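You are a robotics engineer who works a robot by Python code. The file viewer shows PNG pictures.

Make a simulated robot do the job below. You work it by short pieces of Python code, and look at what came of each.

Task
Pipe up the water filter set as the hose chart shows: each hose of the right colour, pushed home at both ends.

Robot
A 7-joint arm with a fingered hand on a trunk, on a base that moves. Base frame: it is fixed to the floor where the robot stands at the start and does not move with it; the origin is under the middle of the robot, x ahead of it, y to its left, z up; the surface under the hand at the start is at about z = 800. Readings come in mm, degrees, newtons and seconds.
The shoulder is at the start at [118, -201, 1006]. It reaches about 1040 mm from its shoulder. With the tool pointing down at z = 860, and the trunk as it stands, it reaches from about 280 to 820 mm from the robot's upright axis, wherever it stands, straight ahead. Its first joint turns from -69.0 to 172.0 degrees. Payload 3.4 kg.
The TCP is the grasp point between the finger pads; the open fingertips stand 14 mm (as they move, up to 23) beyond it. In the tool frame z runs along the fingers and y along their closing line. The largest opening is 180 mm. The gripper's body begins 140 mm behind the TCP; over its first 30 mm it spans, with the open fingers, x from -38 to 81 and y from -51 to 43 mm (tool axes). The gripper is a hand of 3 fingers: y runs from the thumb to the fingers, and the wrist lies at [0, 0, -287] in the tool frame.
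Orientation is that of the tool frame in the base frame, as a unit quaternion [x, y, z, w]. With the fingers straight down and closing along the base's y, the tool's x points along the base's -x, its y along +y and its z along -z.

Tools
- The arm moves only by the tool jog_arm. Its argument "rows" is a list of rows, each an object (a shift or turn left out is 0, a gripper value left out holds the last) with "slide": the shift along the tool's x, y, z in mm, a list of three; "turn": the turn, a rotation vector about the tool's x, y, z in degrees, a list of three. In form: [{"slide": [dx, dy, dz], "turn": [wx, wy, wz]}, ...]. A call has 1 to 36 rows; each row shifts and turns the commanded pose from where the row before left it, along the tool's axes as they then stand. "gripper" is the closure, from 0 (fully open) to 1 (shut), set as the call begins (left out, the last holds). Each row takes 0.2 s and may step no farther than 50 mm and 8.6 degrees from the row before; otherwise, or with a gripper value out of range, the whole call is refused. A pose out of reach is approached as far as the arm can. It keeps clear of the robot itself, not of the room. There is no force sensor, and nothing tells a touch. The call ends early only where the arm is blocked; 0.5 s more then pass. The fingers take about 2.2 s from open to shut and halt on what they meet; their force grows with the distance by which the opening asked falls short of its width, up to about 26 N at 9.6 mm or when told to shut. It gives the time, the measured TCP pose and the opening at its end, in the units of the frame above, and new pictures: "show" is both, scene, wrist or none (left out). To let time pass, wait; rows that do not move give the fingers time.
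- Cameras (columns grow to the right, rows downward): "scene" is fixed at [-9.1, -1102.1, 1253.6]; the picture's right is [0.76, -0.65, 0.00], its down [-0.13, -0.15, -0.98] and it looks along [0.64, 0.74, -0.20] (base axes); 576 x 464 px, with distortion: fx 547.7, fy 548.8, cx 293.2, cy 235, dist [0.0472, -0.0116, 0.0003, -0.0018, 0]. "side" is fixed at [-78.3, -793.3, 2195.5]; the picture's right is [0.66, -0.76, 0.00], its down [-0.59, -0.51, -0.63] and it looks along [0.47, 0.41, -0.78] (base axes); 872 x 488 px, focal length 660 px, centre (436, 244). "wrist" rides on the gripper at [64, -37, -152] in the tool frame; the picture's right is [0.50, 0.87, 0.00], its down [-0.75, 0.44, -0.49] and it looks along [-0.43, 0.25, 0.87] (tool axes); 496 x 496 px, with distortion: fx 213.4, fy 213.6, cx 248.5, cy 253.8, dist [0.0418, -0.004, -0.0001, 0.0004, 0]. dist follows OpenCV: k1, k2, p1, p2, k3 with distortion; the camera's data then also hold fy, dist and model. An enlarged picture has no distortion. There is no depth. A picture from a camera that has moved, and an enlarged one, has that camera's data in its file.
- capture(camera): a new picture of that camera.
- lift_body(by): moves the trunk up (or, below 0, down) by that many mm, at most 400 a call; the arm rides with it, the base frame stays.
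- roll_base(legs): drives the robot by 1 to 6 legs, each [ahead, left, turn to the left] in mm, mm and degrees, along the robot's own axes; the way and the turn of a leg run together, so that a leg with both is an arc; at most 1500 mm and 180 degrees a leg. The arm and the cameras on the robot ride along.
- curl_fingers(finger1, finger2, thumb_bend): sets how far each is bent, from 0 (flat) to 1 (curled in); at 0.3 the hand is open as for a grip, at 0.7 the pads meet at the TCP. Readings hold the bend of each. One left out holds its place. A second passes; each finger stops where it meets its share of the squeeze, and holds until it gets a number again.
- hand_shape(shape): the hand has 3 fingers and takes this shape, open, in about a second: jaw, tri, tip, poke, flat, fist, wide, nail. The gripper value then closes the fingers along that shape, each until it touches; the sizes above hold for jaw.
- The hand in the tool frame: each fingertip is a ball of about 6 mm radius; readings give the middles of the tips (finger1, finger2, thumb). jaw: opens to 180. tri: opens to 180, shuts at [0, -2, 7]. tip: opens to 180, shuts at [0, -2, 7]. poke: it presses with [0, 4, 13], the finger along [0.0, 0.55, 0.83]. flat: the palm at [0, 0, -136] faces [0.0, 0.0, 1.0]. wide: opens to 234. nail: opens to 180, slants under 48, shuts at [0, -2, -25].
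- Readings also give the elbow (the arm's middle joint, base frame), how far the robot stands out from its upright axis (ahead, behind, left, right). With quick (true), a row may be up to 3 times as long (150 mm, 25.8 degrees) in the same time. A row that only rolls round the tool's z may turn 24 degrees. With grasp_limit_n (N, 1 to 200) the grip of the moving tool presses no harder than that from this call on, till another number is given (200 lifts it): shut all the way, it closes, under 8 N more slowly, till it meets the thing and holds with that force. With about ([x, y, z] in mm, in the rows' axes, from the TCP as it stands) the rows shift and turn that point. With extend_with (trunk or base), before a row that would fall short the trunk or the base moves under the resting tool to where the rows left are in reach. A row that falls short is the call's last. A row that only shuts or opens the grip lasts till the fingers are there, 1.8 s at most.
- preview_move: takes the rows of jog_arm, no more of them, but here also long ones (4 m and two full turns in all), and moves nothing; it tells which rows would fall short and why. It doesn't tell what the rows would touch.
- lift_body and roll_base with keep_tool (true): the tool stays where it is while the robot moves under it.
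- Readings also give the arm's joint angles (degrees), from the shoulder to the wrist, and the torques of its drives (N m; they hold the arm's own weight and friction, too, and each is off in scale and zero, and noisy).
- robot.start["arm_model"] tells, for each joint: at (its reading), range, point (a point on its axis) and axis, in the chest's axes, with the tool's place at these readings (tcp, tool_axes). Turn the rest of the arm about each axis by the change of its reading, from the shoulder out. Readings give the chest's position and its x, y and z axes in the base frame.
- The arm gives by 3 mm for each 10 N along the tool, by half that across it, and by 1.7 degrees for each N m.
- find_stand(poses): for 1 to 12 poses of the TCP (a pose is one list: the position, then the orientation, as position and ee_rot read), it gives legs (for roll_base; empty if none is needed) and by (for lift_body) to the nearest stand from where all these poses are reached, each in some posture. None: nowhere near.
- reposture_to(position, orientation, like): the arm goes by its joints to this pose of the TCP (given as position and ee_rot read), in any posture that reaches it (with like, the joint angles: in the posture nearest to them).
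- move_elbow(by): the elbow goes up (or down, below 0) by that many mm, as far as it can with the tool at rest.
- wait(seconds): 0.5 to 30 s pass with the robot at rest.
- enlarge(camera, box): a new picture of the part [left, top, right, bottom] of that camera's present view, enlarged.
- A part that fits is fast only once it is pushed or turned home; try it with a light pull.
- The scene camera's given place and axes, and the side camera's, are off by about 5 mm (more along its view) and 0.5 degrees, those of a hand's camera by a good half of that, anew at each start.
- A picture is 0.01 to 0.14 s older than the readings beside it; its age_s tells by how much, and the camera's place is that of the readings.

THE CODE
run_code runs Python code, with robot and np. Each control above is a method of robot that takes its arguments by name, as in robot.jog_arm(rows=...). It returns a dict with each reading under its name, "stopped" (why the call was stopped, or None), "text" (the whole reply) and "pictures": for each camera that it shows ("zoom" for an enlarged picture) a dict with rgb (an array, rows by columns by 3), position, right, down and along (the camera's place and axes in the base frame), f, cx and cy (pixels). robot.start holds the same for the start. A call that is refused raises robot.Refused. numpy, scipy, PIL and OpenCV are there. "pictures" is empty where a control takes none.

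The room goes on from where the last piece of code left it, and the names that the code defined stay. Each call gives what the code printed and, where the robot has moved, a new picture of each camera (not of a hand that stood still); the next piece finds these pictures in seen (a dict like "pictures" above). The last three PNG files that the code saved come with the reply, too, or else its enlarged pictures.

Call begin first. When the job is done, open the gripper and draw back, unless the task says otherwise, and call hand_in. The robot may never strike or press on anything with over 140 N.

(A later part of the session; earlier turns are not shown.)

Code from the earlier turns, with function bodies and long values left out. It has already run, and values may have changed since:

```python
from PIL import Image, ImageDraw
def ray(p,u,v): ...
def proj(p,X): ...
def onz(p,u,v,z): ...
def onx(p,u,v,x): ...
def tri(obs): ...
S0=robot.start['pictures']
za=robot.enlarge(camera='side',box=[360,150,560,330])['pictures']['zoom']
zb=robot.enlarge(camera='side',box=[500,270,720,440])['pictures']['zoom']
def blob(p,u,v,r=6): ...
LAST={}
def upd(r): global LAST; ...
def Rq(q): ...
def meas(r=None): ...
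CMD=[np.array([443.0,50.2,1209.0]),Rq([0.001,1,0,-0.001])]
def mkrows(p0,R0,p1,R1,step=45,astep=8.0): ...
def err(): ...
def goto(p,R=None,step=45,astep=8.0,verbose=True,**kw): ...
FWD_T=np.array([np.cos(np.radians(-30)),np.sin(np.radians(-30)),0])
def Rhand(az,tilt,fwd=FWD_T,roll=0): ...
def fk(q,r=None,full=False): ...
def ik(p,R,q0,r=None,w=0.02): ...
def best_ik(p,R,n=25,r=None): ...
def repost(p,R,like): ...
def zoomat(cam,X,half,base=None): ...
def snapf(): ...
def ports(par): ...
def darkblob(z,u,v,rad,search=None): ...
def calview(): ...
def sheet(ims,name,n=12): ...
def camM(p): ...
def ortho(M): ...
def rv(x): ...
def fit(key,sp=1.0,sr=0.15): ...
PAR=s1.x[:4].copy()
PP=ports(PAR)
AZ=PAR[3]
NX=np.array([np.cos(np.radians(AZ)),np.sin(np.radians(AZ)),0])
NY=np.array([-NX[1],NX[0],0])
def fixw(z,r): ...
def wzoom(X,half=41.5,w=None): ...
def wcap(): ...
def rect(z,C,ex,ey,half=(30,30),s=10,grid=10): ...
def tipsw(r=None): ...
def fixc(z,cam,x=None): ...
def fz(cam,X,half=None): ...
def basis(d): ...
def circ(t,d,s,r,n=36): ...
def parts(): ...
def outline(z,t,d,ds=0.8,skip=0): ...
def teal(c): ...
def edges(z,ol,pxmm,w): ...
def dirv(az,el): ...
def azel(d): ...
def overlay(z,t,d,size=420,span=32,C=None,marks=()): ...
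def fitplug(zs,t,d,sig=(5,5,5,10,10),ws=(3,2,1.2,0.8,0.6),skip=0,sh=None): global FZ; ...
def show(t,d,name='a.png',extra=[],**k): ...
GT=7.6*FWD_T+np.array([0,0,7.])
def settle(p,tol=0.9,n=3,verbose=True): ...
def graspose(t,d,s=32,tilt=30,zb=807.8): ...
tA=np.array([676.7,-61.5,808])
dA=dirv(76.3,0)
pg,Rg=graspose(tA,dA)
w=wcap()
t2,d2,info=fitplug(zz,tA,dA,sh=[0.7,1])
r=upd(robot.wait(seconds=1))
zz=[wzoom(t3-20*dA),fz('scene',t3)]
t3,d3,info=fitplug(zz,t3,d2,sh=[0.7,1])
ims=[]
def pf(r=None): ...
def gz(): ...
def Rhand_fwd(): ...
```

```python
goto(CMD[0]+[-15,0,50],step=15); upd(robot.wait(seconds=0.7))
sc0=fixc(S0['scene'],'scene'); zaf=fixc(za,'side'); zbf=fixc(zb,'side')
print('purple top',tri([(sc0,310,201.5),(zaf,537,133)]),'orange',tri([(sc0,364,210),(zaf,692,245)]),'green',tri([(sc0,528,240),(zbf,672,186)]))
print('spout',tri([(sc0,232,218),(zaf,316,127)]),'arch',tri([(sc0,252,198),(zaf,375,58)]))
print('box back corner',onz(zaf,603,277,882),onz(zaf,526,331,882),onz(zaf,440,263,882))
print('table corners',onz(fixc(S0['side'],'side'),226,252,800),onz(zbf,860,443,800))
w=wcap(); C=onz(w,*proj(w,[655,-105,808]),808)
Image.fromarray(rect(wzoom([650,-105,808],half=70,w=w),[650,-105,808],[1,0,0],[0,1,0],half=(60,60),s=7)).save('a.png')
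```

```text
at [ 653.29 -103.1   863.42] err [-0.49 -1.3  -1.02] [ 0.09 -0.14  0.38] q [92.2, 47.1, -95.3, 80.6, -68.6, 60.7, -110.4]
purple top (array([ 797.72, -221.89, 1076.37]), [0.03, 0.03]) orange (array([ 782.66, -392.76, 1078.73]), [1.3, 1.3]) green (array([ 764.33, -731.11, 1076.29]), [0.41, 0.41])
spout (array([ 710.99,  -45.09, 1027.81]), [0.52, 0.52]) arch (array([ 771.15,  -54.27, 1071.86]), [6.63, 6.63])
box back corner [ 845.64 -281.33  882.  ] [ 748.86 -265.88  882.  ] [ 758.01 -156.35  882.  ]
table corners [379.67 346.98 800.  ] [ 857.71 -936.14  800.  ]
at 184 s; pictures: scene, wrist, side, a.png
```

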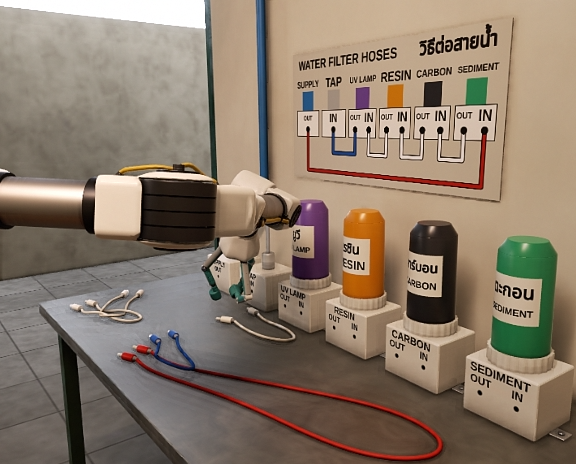

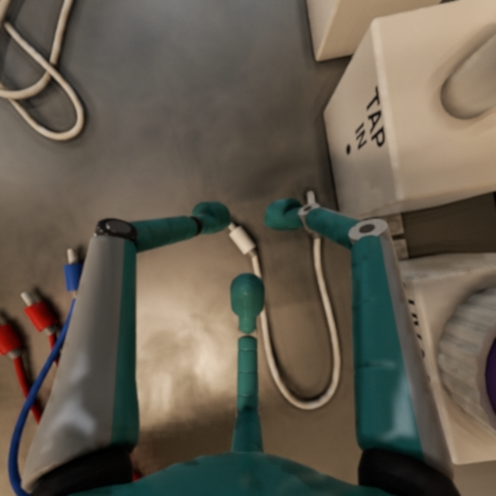

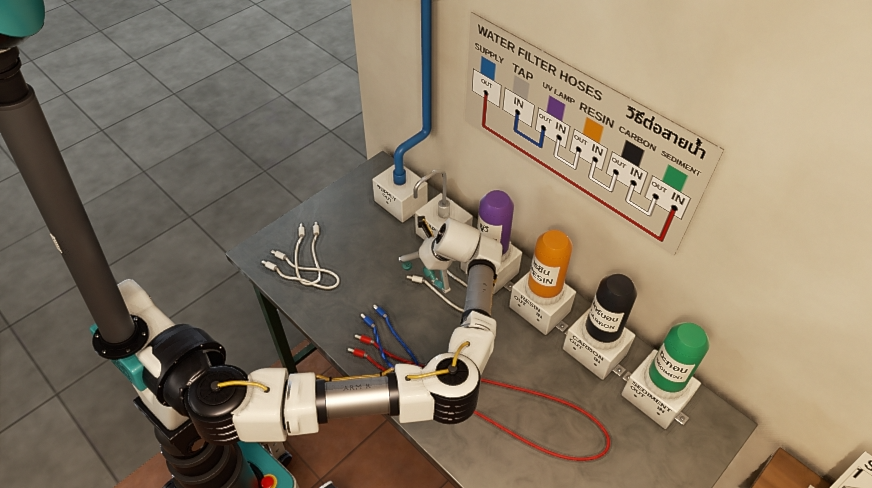

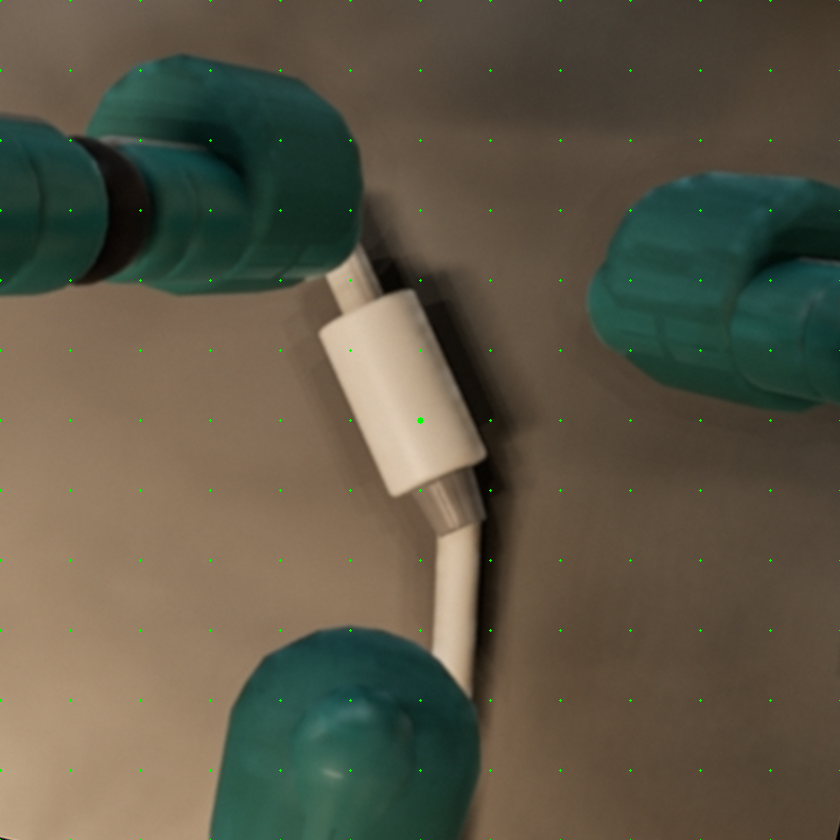

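```python
def loc(X):  # port-line frame: n (into the boxes), l (to the left), z
    X=np.atleast_2d(X)-np.r_[PAR[:2],0]; return np.stack([X@NX,X@NY,X[:,2]],1)
def sd_box(Q,c,h):
    q=np.abs(Q-c)-h; return np.linalg.norm(np.maximum(q,0),axis=1)+np.minimum(q.max(1),0)
def sd_cyl(Q,c,r,z0,z1):
    q=np.stack([np.linalg.norm(Q[:,:2]-c,axis=1)-r,np.abs(Q[:,2]-(z0+z1)/2)-(z1-z0)/2],1); return np.linalg.norm(np.maximum(q,0),axis=1)+np.minimum(q.max(1),0)
def env(X):
    Q=loc(X); D={'table':sd_box(Q,np.array([-120,-420,400]),np.array([290,640,400])),'wall':140-Q[:,0]}
    for i in range(6):
        D['box%d'%i]=sd_box(Q,np.array([50,-170*i,841]),np.array([50,60,43]))
        if i>1:
            D['can%d'%i]=sd_cyl(Q,np.array([50,-170*i]),42,880,1079); D['ring%d'%i]=sd_cyl(Q,np.array([50,-170*i]),48,880,905)
    D['spout']=np.minimum(sd_box(Q,np.array([3,-170,1062]),np.array([58,8,16])),sd_cyl(Q,np.array([-48,-170]),8,1018,1060))
    D['tap']=sd_cyl(Q,np.array([50,-170]),18,880,1070); D['pipe']=sd_box(Q,np.array([85,0,1400]),np.array([55,18,520]))
    return D
def radial(ang,rho,z): a=np.radians(ang); return np.array([rho*np.cos(a),rho*np.sin(a),z])
def seg(a,b,r,name,n=6): return [(a+(b-a)*k/(n-1),r,name) for k in range(n)]
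def hand_pts():
    H=[]
    for ang in (30,-90):
        H+=seg(radial(ang,50,-20),radial(ang,68,-68),8,'finger')+seg(radial(ang,68,-68),radial(ang,38,-140),9,'finger')
    H+=seg(radial(150,57,-46),radial(150,92,-82),8,'third')+seg(radial(150,92,-82),radial(150,38,-140),9,'third')
    H+=seg(np.array([0,0,-160.]),np.array([0,0,-175.]),50,'palm',2)+seg(np.array([0,0,-200.]),np.array([0,0,-250.]),40,'wrist',3)+[(np.array([0,0,-287.]),65,'wrist2')]
    H+=[(np.array([69,-40,-163.]),23,'camera')]
    return H
HP=hand_pts()
def clear(p,R,q=None,top=3):
    X=[p+R@h[0] for h in HP];rr=[h[1] for h in HP];nm=[h[2] for h in HP]
    if q is not None:
        J=fk(q,full=True)[2]
        for a,r_,n in seg(J[3],J[5],58,'forearm',8)+seg(J[1],J[3],65,'upperarm',8)+[(J[3],80,'elbow')]: X.append(a);rr.append(r_);nm.append(n)
    D=env(np.array(X)); out={}
    for k,d in D.items():
        for dd,n in zip(d-np.array(rr),nm): out[(n,k)]=min(out.get((n,k),1e9),dd)
    return [(k,round(float(v))) for k,v in sorted(out.items(),key=lambda a:a[1])[:top]]
def chk(p,R,top=4):
    q,e=ik(np.array(p,float),R,np.array(LAST['joint angles'])); print('q',q.round(0),'ikerr',round(e,1),clear(np.array(p,float),R,q,top))
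tA=np.array([636.7,-75.5,808]); dA=dirv(113,0)
for tl in (30,22,15): chk(*graspose(tA,dA,tilt=tl))
for n in ['uvi','tap','sup']:
    for tl in (25,30,35):
        R=Rhand(AZ,tl); print(n,tl,end=' '); chk(PP[n]-17*NX-R@GT,R)
```

```text
q [  86.   33.  -94.   52.  -61.   81. -159.] ikerr 0.0 [(('wrist2', 'can2'), -15), (('forearm', 'can2'), -9), (('third', 'table'), 13), (('wrist', 'can2'), 14)]
q [  90.   33.  -97.   58.  -67.   79. -152.] ikerr 0.0 [(('wrist2', 'can2'), -4), (('forearm', 'can2'), 3), (('third', 'table'), 25), (('wrist', 'can2'), 28)]
q [  93.   32. -100.   62.  -72.   78. -147.] ikerr 0.0 [(('wrist2', 'can2'), 16), (('forearm', 'can2'), 23), (('finger', 'table'), 30), (('third', 'table'), 34)]
uvi 25 q [  97.   48.  -97.   84. -106.   65.  -16.] ikerr 0.0 [(('finger', 'box2'), 5), (('finger', 'ring2'), 10), (('camera', 'can2'), 14), (('finger', 'can2'), 16)]
uvi 30 q [  92.   50.  -92.   89. -114.   64.  -11.] ikerr 0.0 [(('finger', 'box2'), 7), (('finger', 'ring2'), 13), (('finger', 'can2'), 18), (('camera', 'can2'), 29)]
uvi 35 q [  87.   52.  -87.   94. -122.   64.   -8.] ikerr 0.0 [(('finger', 'box2'), 10), (('finger', 'ring2'), 15), (('finger', 'can2'), 21), (('finger', 'box3'), 32)]
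tap 25 q [  98.   24.  -99.   75. -108.   69.    0.] ikerr 0.0 [(('camera', 'spout'), -6), (('palm', 'spout'), -2), (('finger', 'box1'), 5), (('wrist', 'spout'), 15)]
tap 30 q [  94.   26.  -93.   81. -118.   71.    5.] ikerr 0.0 [(('camera', 'spout'), -23), (('finger', 'box1'), 7), (('palm', 'spout'), 14), (('wrist', 'spout'), 31)]
tap 35 q [  89.   27.  -87.   86. -128.   74.    7.] ikerr 0.0 [(('camera', 'spout'), -24), (('finger', 'box1'), 10), (('palm', 'spout'), 28), (('third', 'table'), 38)]
sup 25 q [ 101.   -2. -107.   52.  -98.   66.    2.] ikerr 0.0 [(('finger', 'box0'), 5), (('camera', 'pipe'), 30), (('finger', 'pipe'), 42), (('third', 'table'), 52)]
sup 30 q [  98.   -0. -103.   58. -109.   68.    9.] ikerr 0.0 [(('finger', 'box0'), 7), (('finger', 'pipe'), 45), (('third', 'table'), 45), (('camera', 'pipe'), 47)]
sup 35 q [  95.    2.  -97.   64. -121.   71.   14.] ikerr 0.0 [(('finger', 'box0'), 10), (('third', 'table'), 38), (('finger', 'pipe'), 47), (('finger', 'box1'), 58)]
at 184 s; pictures: none, as the robot has not moved
```

```python
t2,d2,info=fitplug([wzoom(tA-20*dA),fz('scene',tA)],tA,dA,sh=[0.7,1.5]); print(t2,azel(d2),info)
tA,dA=t2,dirv(azel(d2)[0],0)
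pg,Rg=graspose(tA,dA,s=29,tilt=12,zb=808.5); chk(pg,Rg); chk(pg+[0,0,40],Rg)
goto(pg+[0,0,45],Rg,grasp_limit_n=12); goto(pg+[0,0,15],Rg,step=10); settle(pg+[0,0,15],n=2)
goto(CMD[0]+[0,0,-13],step=6); settle(pg,n=2); print(LAST['joint torques'])
ims=[]
for b in [(0.65,0.65),(0.66,0.66),(0.67,0.665),(0.68,0.665),(0.69,0.665)]:
    upd(robot.curl_fingers(finger1=b[0],thumb_bend=b[1])); upd(robot.wait(seconds=0.8)); print(b,pf()); ims.append(gz()['rgb'])
ims.append(fz('scene',tA)['rgb'][:,40:536])
sheet(ims,'a.png',3)
```

```text
[636.37 -76.16 809.99] (np.float64(113.97042508721039), np.float64(-0.9349559922002326)) {'n': [93, 102], 'inl': 125, 'shift': array([-0.19, -0.17,  1.1 ,  2.55]), 'sd': array([0.65, 0.68, 1.08, 0.31, 0.37])}
q [  94.   31. -101.   64.  -74.   78. -145.] ikerr 0.0 [(('wrist2', 'can2'), 28), (('finger', 'table'), 31), (('forearm', 'can2'), 35), (('third', 'table'), 39)]
q [  97.   32. -100.   64.  -73.   81. -144.] ikerr 0.0 [(('wrist2', 'can2'), 42), (('third', 'ring2'), 47), (('palm', 'spout'), 48), (('forearm', 'can2'), 49)]
at [ 651.77 -110.78  858.77] err [ 0.13  1.28 -0.07] [-0.13 -0.09  0.16] q [97.4, 32.6, -98.4, 66.1, -74.1, 81.9, -142.4]
at [ 651.77 -110.78  828.77] err [-0.87  1.98  0.53] [-0.14 -0.09  0.08] q [95.9, 32.4, -100.4, 65.9, -74.0, 78.8, -143.0]
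settled [ 0.13 -0.02 -0.07] cmd off [ 1.22 -1.76  0.62]
at [ 652.99 -112.54  816.39] err [-0.69 -1.26 -1.39] [-0.14 -0.09  0.08] q [94.8, 32.3, -100.5, 65.1, -74.4, 78.1, -143.8]
settled [ 0.13 -0.72  0.63] cmd off [0.83 0.65 0.1 ]
[24.77, 0.11, 8.55, -0.29, 1.04, -0.13, 0.05]
(0.65, 0.65) bend [0.65, 0.74, 0.65] f1(f,s,z) [ 9.2 15.1  8.1] th [  9.7 -15.5   6.8]
(0.66, 0.66) bend [0.66, 0.74, 0.66] f1(f,s,z) [ 8.7 14.   6.9] th [  6.9 -14.    7.4]
(0.67, 0.665) bend [0.67, 0.74, 0.66] f1(f,s,z) [ 5.9 11.   6.2] th [  7.4 -14.1   7.9]
(0.68, 0.665) bend [0.68, 0.74, 0.66] f1(f,s,z) [ 5.4 10.4  9.4] th [  7.4 -14.1   7.9]
(0.69, 0.665) bend [0.68, 0.74, 0.66] f1(f,s,z) [3.7 9.4 7.3] th [  7.4 -14.1   7.9]
at 201 s; pictures: scene, wrist, side, a.png
```

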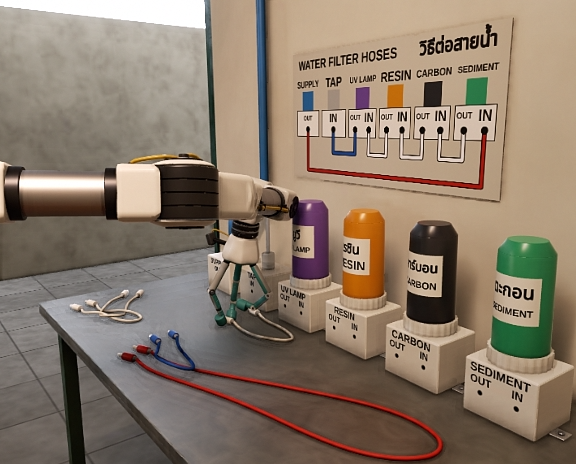

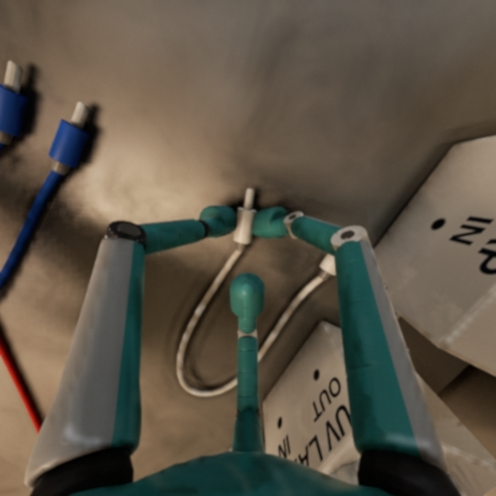

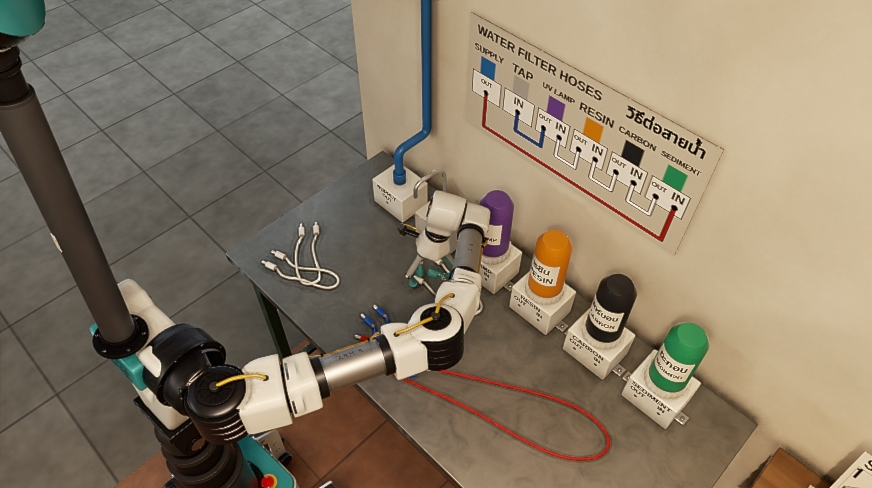

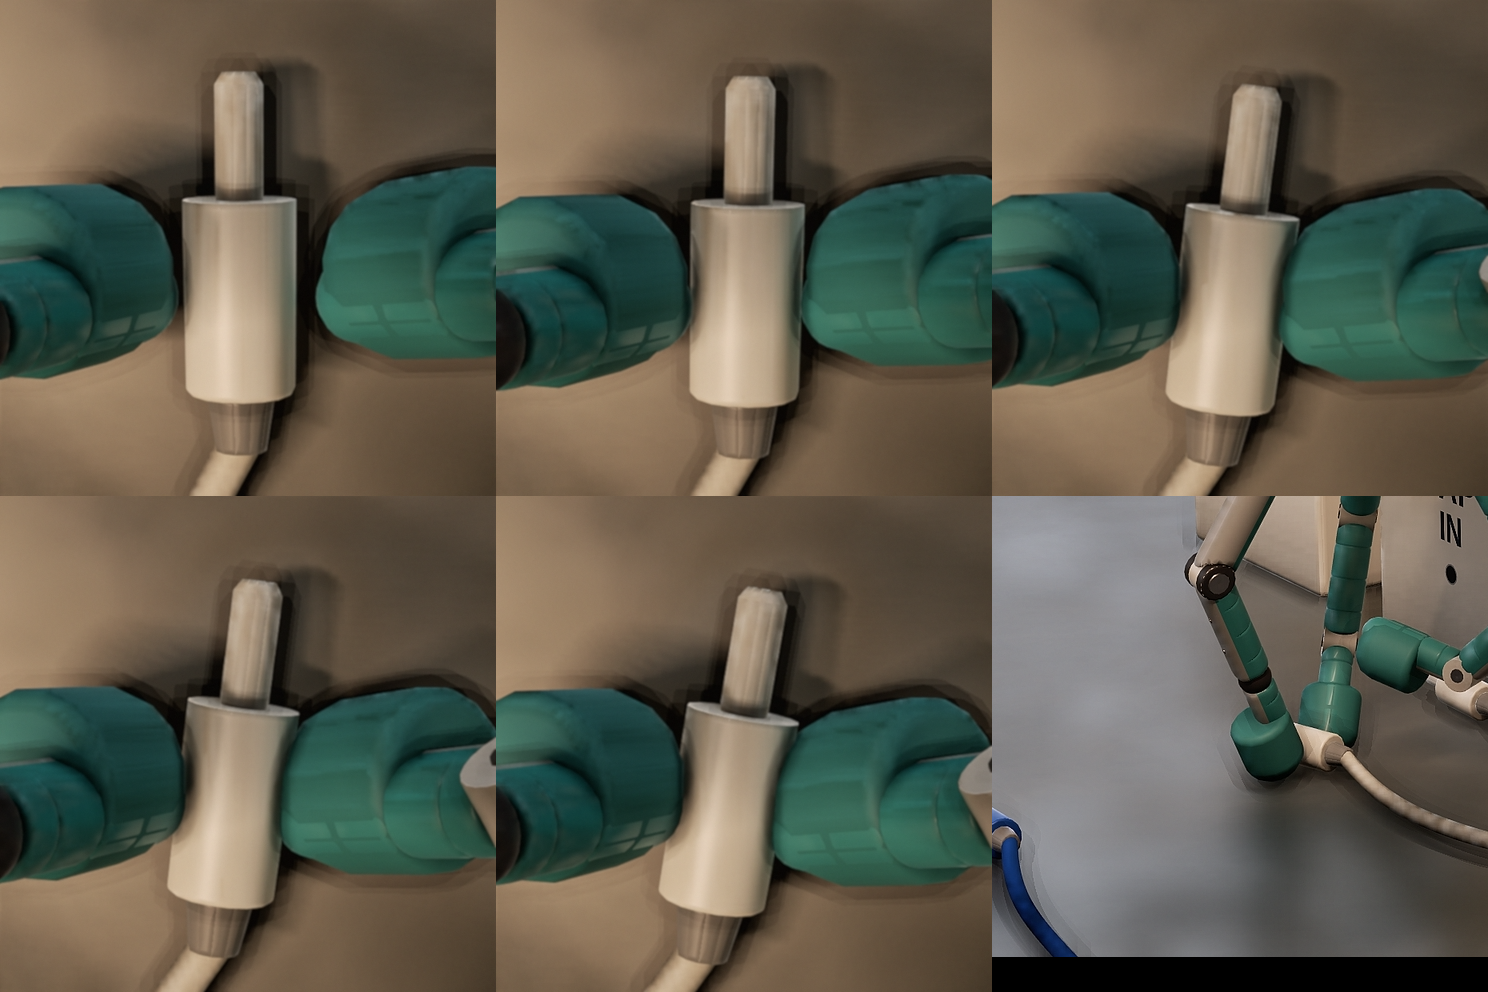

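```python
upd(robot.curl_fingers(finger1=0.685,thumb_bend=0.672)); upd(robot.wait(seconds=0.8)); print(pf())
ims=[gz()['rgb']]
goto(CMD[0]+[0,0,25],step=6); upd(robot.wait(seconds=0.8)); print(pf()); ims.append(gz()['rgb'])
goto([600,-130,850],Rhand(80,12),step=10,astep=4); upd(robot.wait(seconds=0.8)); print(pf()); ims.append(gz()['rgb'])
sheet(ims,'a.png',3)
```

```text
bend [0.67, 0.74, 0.67] f1(f,s,z) [ 8.6 10.7  6.6] th [  7.  -12.8   7.6]
at [ 652.59 -110.13  838.87] err [-0.29  0.33  0.03] [-0.14 -0.09  0.08] q [96.4, 32.3, -99.7, 65.7, -74.1, 79.9, -142.9]
bend [0.67, 0.74, 0.67] f1(f,s,z) [ 8.6 10.7  6.6] th [  7.  -12.8   7.6]
at [ 600. -130.  850.] err [-1.8  0.2 -0.7] [ 0.3  -0.02  0.25] q [100.1, 44.4, -102.0, 87.5, -78.9, 71.5, -99.6]
bend [0.67, 0.74, 0.67] f1(f,s,z) [ 8.6 10.7  6.6] th [  7.  -12.8   7.6]
at 209 s; pictures: scene, wrist, side, a.png
```

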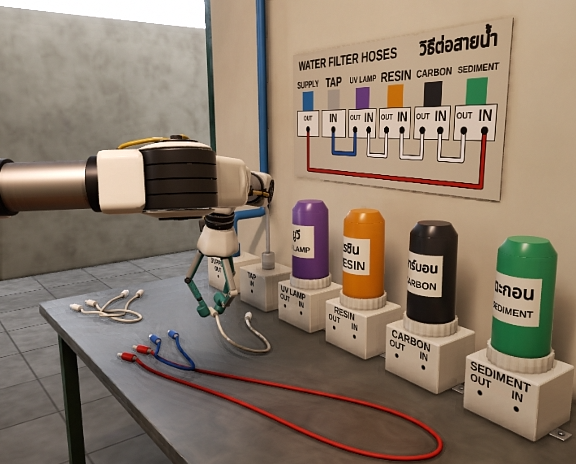

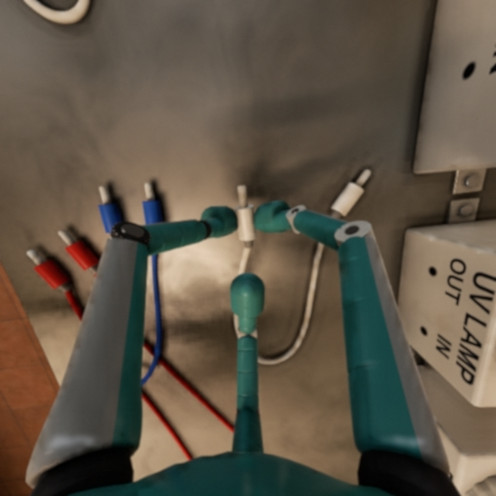

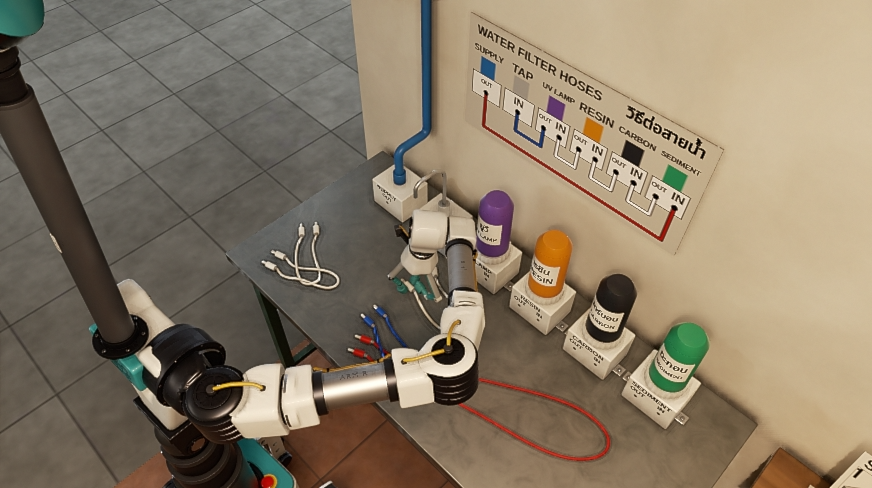

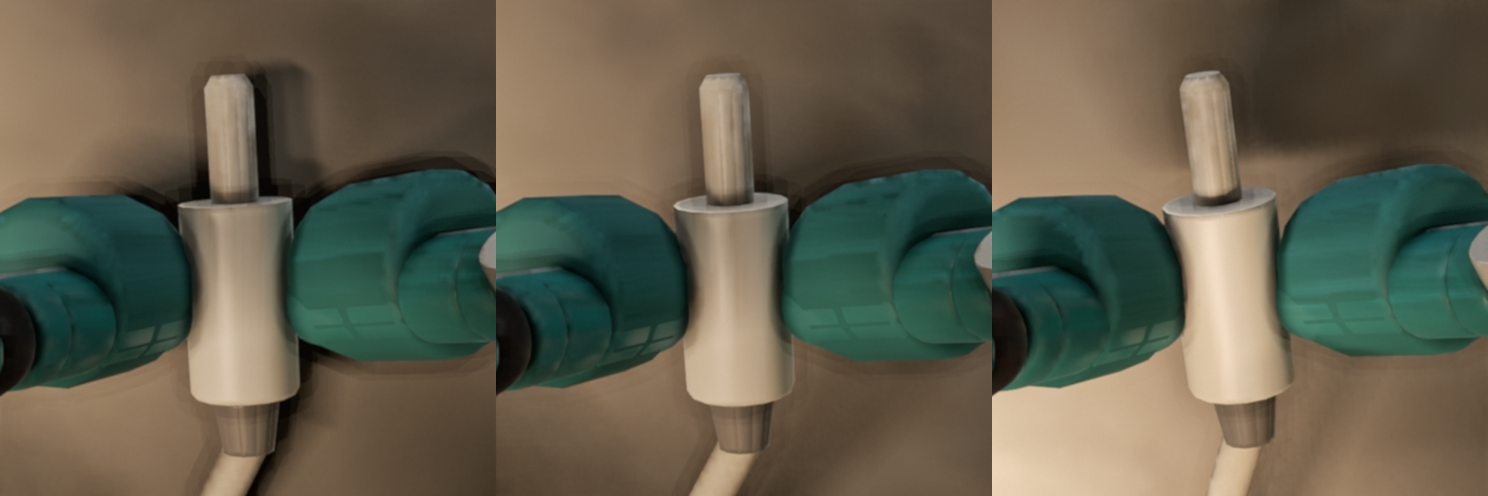

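```python
ims=[]
goto([600,-190,850],Rhand(40,12),step=10,astep=4); upd(robot.wait(seconds=0.5)); ims.append(gz()['rgb'])
goto([620,-235,845],Rhand(-8,12),step=10,astep=4); upd(robot.wait(seconds=0.5)); ims.append(gz()['rgb'])
goto([660,-238,835],Rhand(-8,12),step=10,astep=4); upd(robot.wait(seconds=0.5)); ims.append(gz()['rgb']); print(pf())
ims.append(fz('scene',CMD[0])['rgb'][:,40:536])
sheet(ims,'a.png',4)
```

```text
at [ 600. -190.  850.] err [ 0.5  0.8 -0.4] [-0.01  0.19 -0.07] q [103.2, 51.4, -104.9, 94.2, -86.5, 68.8, -58.0]
at [ 620. -235.  845.] err [-0.4  0.3 -1. ] [ 0.26 -0.01 -0.12] q [105.7, 50.3, -107.5, 93.3, -94.0, 72.1, -8.1]
at [ 660. -238.  835.] err [-1.9 -0.6 -0.4] [0.13 0.03 0.12] q [103.3, 46.7, -106.6, 84.5, -92.7, 71.0, -13.3]
bend [0.67, 0.74, 0.67] f1(f,s,z) [9.9 9.5 7.8] th [  7.  -12.8   7.6]
at 217 s; pictures: scene, wrist, side, a.png
```

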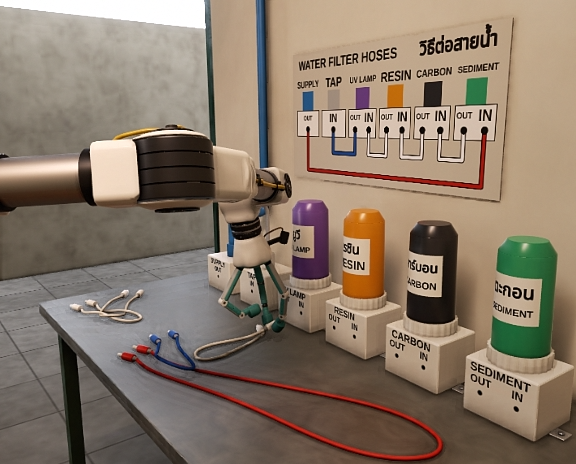

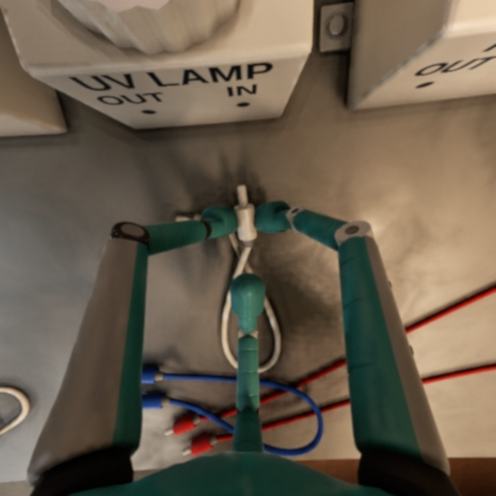

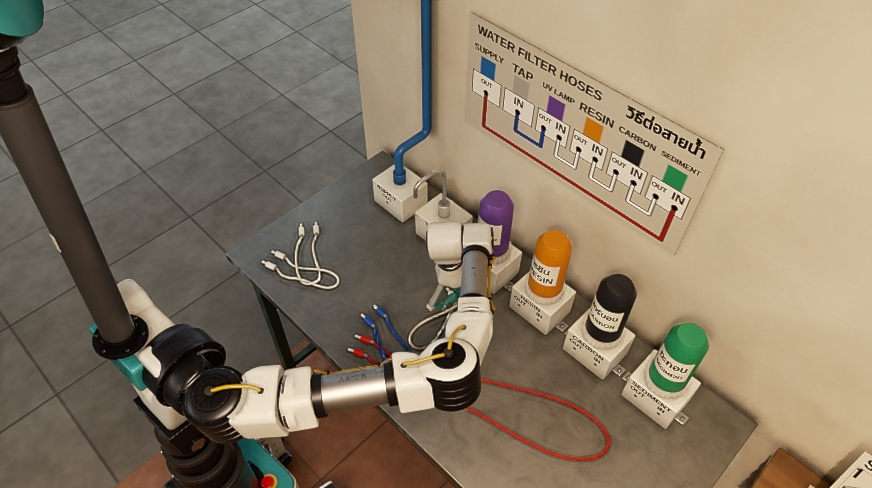

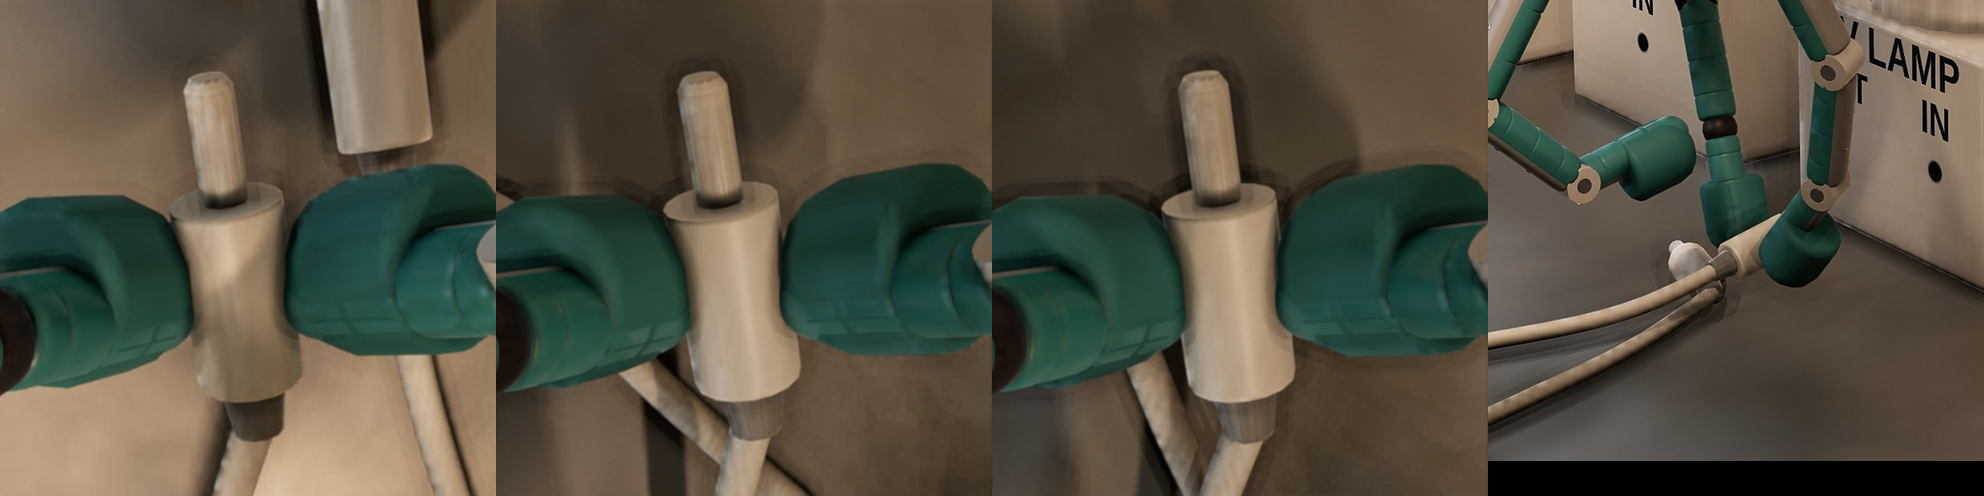

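```python
ims=[]
for zz_ in (880,920,960):
    goto([640,-245,zz_],Rhand(-8,12),step=8,astep=4); upd(robot.wait(seconds=1.0)); ims.append(fz('scene',[600,-245,870],half=75)['rgb']); print(pf())
ims.append(gz()['rgb'][:461])
sheet(ims,'a.png',2)
```

```text
at [ 640. -245.  880.] err [-0.2 -0.5 -1.4] [ 0.05 -0.19  0.08] q [109.1, 49.7, -107.2, 89.2, -90.5, 74.6, -12.6]
bend [0.67, 0.74, 0.67] f1(f,s,z) [9.9 9.5 7.8] th [  7.  -12.8   7.6]
at [ 640. -245.  920.] err [-2.1 -1.   1.6] [ 0.07 -0.19 -0.03] q [112.0, 49.9, -105.4, 89.0, -88.6, 78.7, -13.5]
bend [0.67, 0.74, 0.67] f1(f,s,z) [9.9 9.5 7.8] th [  7.  -12.8   7.6]
at [ 640. -245.  960.] err [-2.3 -0.7  0.4] [ 0.1  -0.08 -0.02] q [115.7, 49.6, -105.2, 88.3, -86.2, 81.8, -14.4]
bend [0.67, 0.74, 0.67] f1(f,s,z) [9.9 9.5 7.8] th [  7.  -12.8   7.6]
at 225 s; pictures: scene, wrist, side, a.png
```

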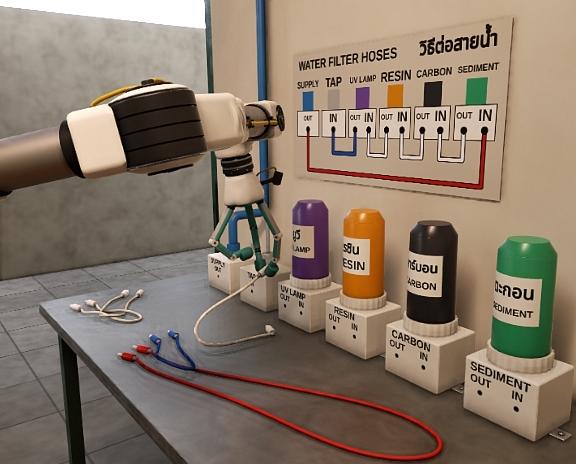

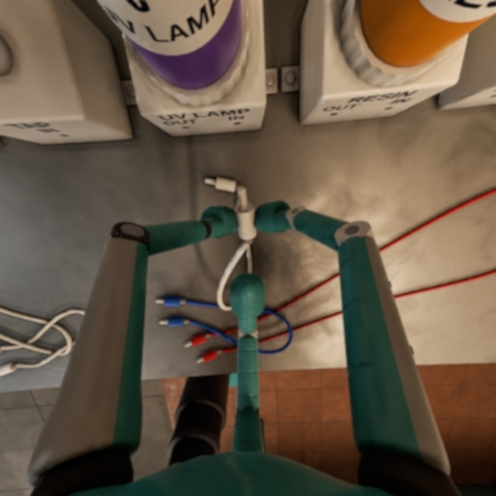

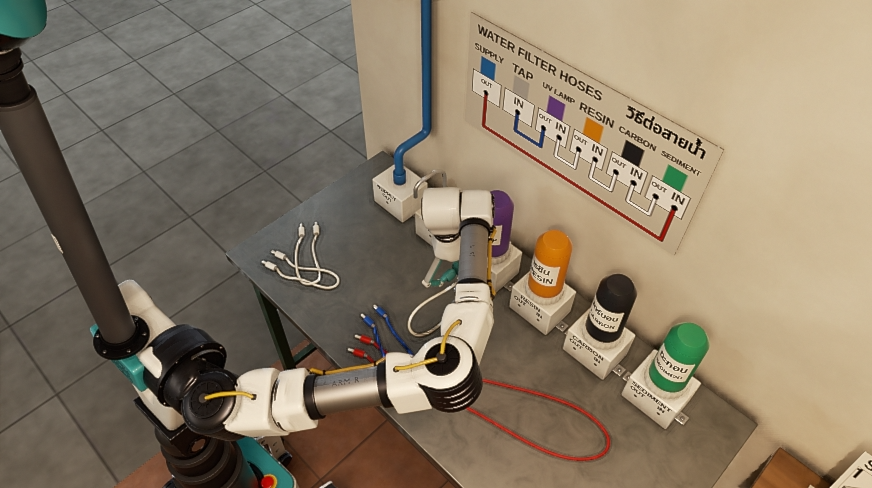

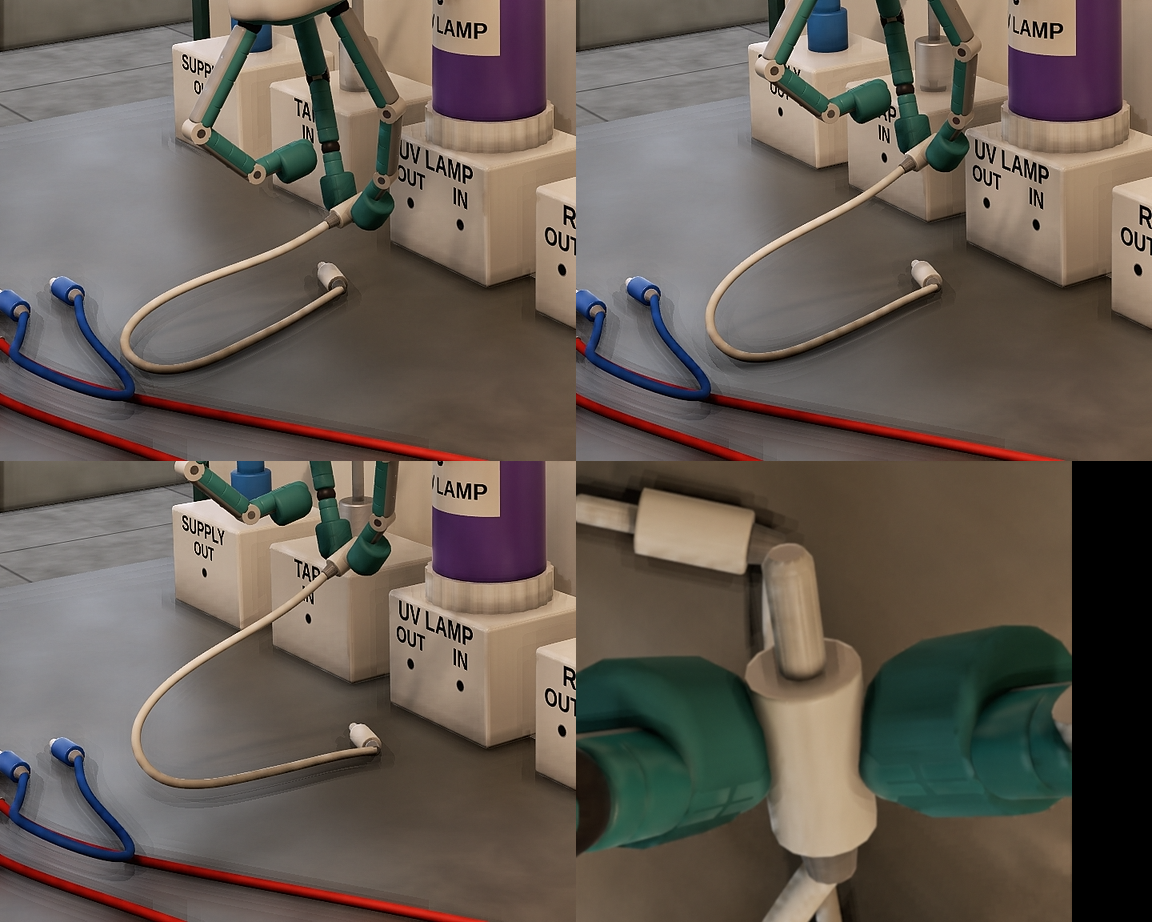

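```python
ims=[]
for zz_ in (1000,1040,1080):
    goto([620,-245,zz_],Rhand(-8,25),step=8,astep=4); upd(robot.wait(seconds=1.5)); ims.append(fz('scene',[620,-245,930],half=100)['rgb']); print(pf())
ims.append(gz()['rgb'][:461])
sheet(ims,'a.png',2)
```

```text
at [ 620. -245. 1000.] err [-1.9 -0.6 -1.9] [ 0.03  0.16 -0.02] q [120.8, 55.9, -103.7, 103.9, -95.8, 79.5, -4.0]
bend [0.67, 0.74, 0.67] f1(f,s,z) [9.9 9.5 7.8] th [  7.  -12.8   7.6]
at [ 620. -245. 1040.] err [-2.3  1.2 -1.1] [ 0.03  0.16 -0.02] q [123.3, 55.0, -101.3, 101.5, -93.0, 83.3, -6.1]
bend [0.67, 0.74, 0.67] f1(f,s,z) [9.9 9.5 7.8] th [  7.  -12.8   7.6]
at [ 620. -245. 1080.] err [-2.4  1.4  0.1] [ 0.03  0.16 -0.02] q [127.0, 53.7, -100.7, 98.7, -89.8, 86.4, -8.2]
bend [0.68, 0.74, 0.67] f1(f,s,z) [5.2 8.6 7.5] th [  6.4 -11.8   7.5]
at 238 s; pictures: scene, wrist, side, a.png
```

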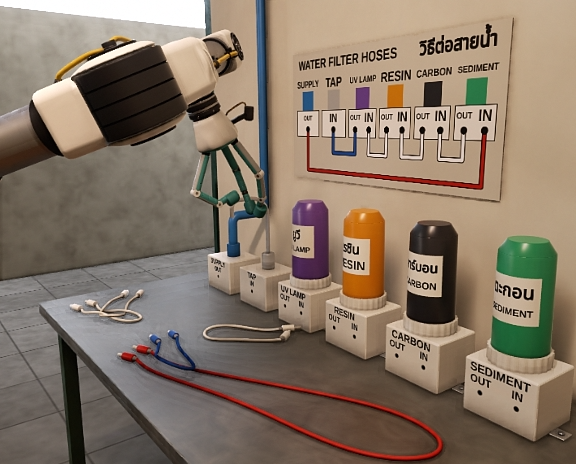

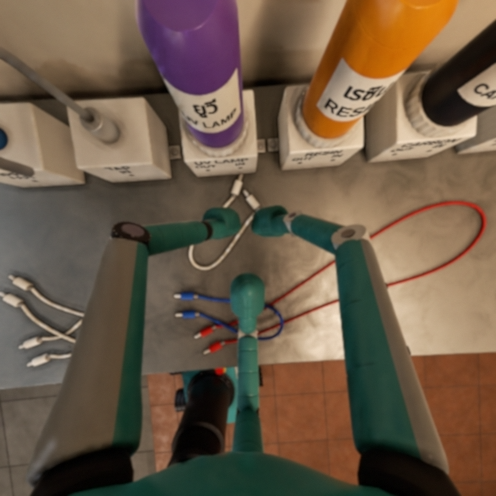

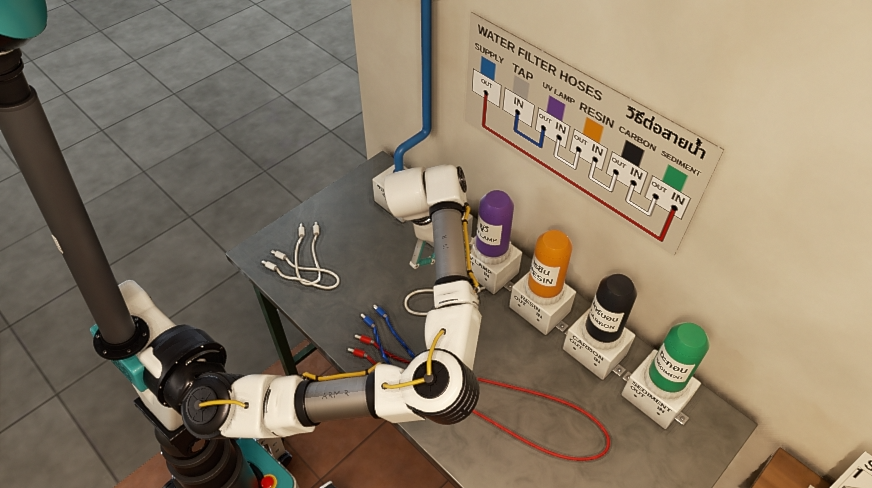

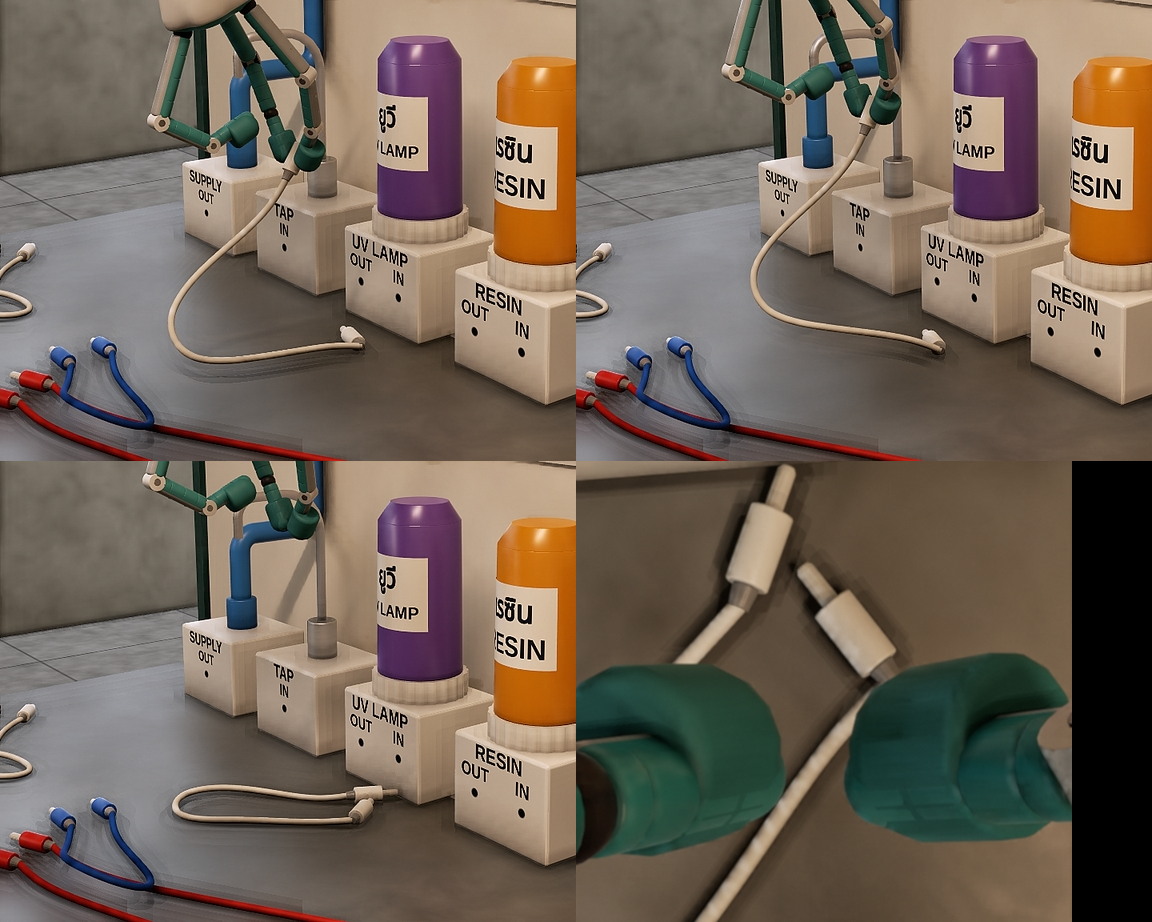

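```python
upd(robot.curl_fingers(finger1=0.58,thumb_bend=0.58))
goto([670,-250,880],Rhand(5,32)); upd(robot.wait(seconds=1)); print(pf())
def topview(C,half=60,s=7,zh=None,name='a.png',w=None):
    w=w or wcap(); C=np.array([C[0],C[1],808.]); dist=(C-w['position'])@w['along']
    z=wzoom(C,half=min(240,max(41.5,1.25*half*213/dist)),w=w)
    im=rect(z,C,[0,-1,0],[1,0,0],half=(half,half),s=s); Image.fromarray(im).save(name)
    global TV; TV=(C,half,s)
def tv(u,v): C,h,s=TV; return np.array([C[0]+h-v/s,C[1]+h-u/s,808.])
topview([700,-250])
```

```text
at [ 670. -250.  880.] err [ 0.2  2.5 -0.8] [0.03 0.11 0.03] q [109.6, 58.1, -108.2, 102.1, -107.2, 57.9, -14.4]
bend [0.57, 0.74, 0.57] f1(f,s,z) [17.1 30.9  6. ] th [ 18.2 -31.4   6.3]
at 242 s; pictures: scene, wrist, side, a.png
```

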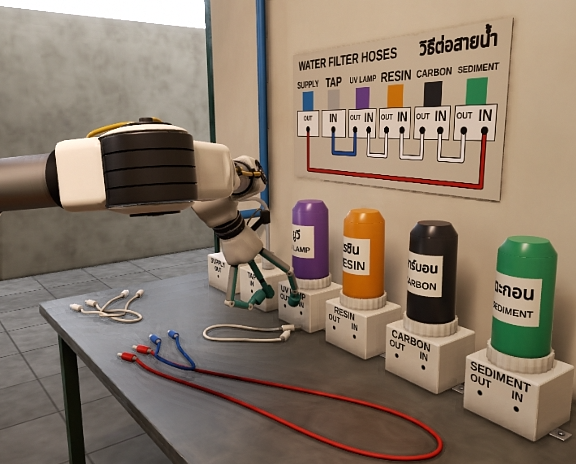

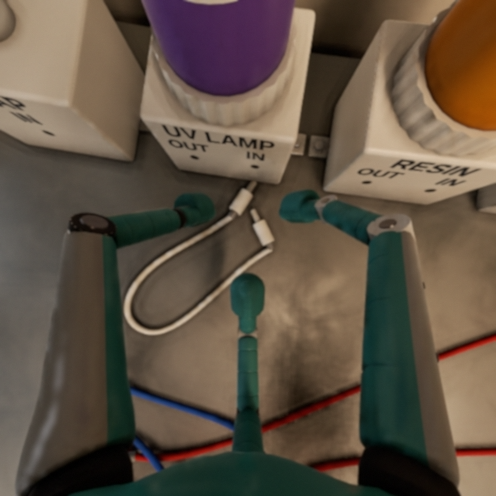

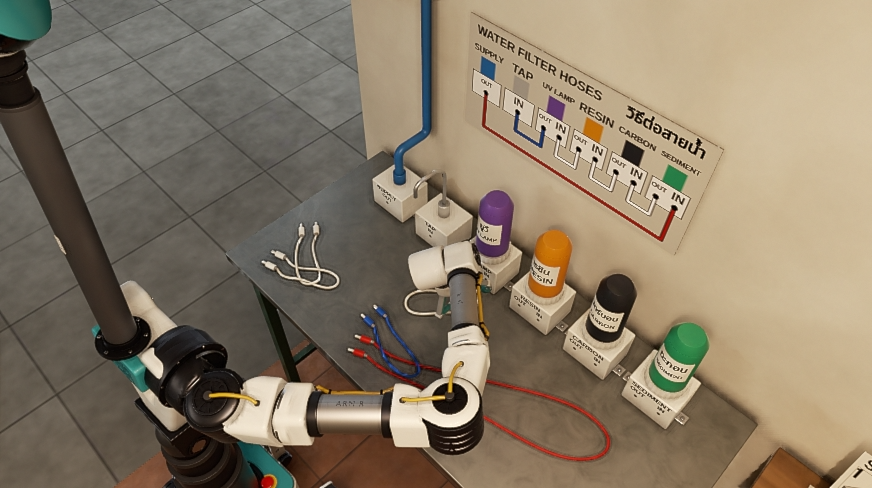

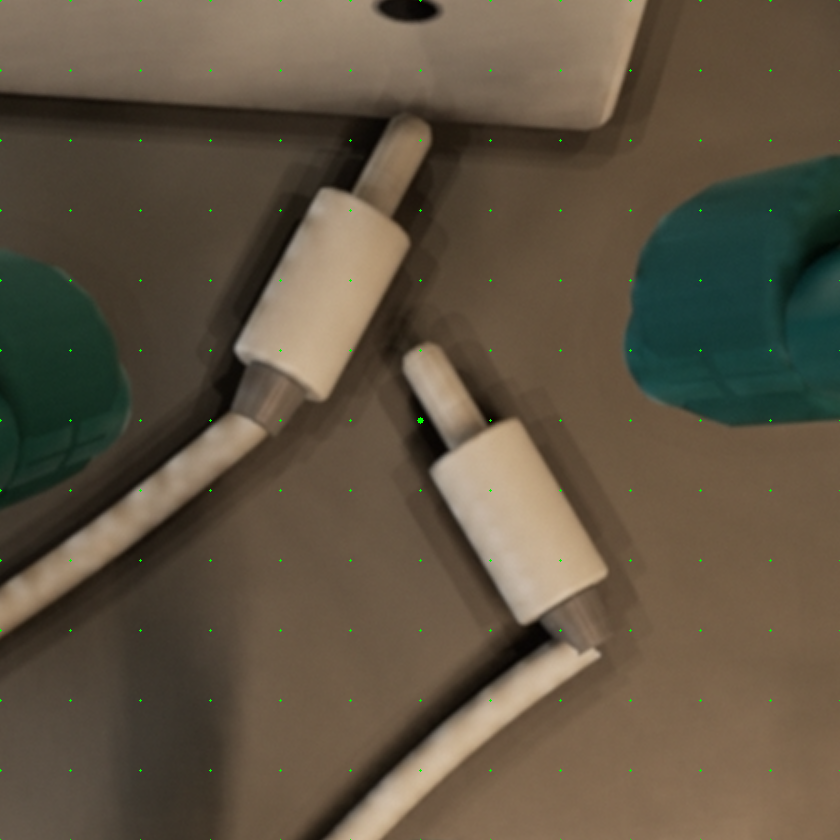

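```python
ZP=807.8
def locate(t,d,scene=True):
    zz=[wzoom(t-20*d)]+([fz('scene',t)] if scene else [])
    t=np.array([t[0],t[1],ZP])
    t2,d2,info=fitplug(zz,t,d,sig=(5,5,0.7,10,3),sh=[0.05,1.5][:len(zz)]); print('plug',t2,np.round(azel(d2),1),info['n'],info['inl'])
    return t2,dirv(azel(d2)[0],0),d2
def approach(t,d,s=34,tilt=30,b=0.625,zb=807.8,daz=0):
    def gp(t,d):
        R=Rhand(azel(d)[0]+daz,tilt); g=t-d*s; return np.array([g[0],g[1],zb])-R@GT,R
    pg,Rg=gp(t,d); chk(pg,Rg)
    upd(robot.curl_fingers(finger1=b,thumb_bend=b))
    goto(pg+[0,0,max(40,CMD[0][2]-pg[2])],Rg,verbose=False); goto(pg+[0,0,22],step=12,verbose=False); upd(robot.wait(seconds=0.6))
    t,d,_=locate(t,d); pg,Rg=gp(t,d)
    e=pg+[0,0,22]-meas()[0]; e[2]=0
    goto(CMD[0]+e+[0,0,-17],Rg,step=6,verbose=False); settle(pg+[0,0,4],n=2)
    t,d,d2=locate(t,d); pg,Rg=gp(t,d); e=pg-meas()[0]; print('left to go',e)
    show(t,d2,span=40,marks=tipsw()[[0,2]])
    return t,d,pg
def pinch(pg,final=(0.68,0.67)):
    goto(CMD[0]+(pg-meas()[0]),step=3,verbose=False); upd(robot.wait(seconds=0.5)); print('off',meas()[0]-pg,LAST['joint torques'])
    for b in [(0.652,0.652),(0.662,0.662),(0.672,0.667),final]:
        upd(robot.curl_fingers(finger1=b[0],thumb_bend=b[1])); print(b,pf())
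t=tv(418,345); d=dirv(29,0)
t,d,_=locate(t,d)
t,d,pg=approach(t,d)
```

```text
plug [ 709.5  -249.81  808.21] [30.6 -0.6] [116, 79] 175
q [  96.   63. -105.   89.  -87.   45.  -65.] ikerr 0.0 [(('third', 'table'), 13), (('finger', 'table'), 32), (('finger', 'box3'), 34), (('finger', 'box2'), 39)]
plug [ 710.04 -249.5   808.51] [30.9 -0.5] [115, 78] 132
settled [-0.12 -0.16 -0.26] cmd off [ 1.57 -0.17 -0.51]
plug [ 708.66 -249.74  808.77] [30.7 -0.3] [115, 69] 126
left to go [-1.33  0.04 -3.74]
at 250 s; pictures: scene, wrist, side, a.png
```

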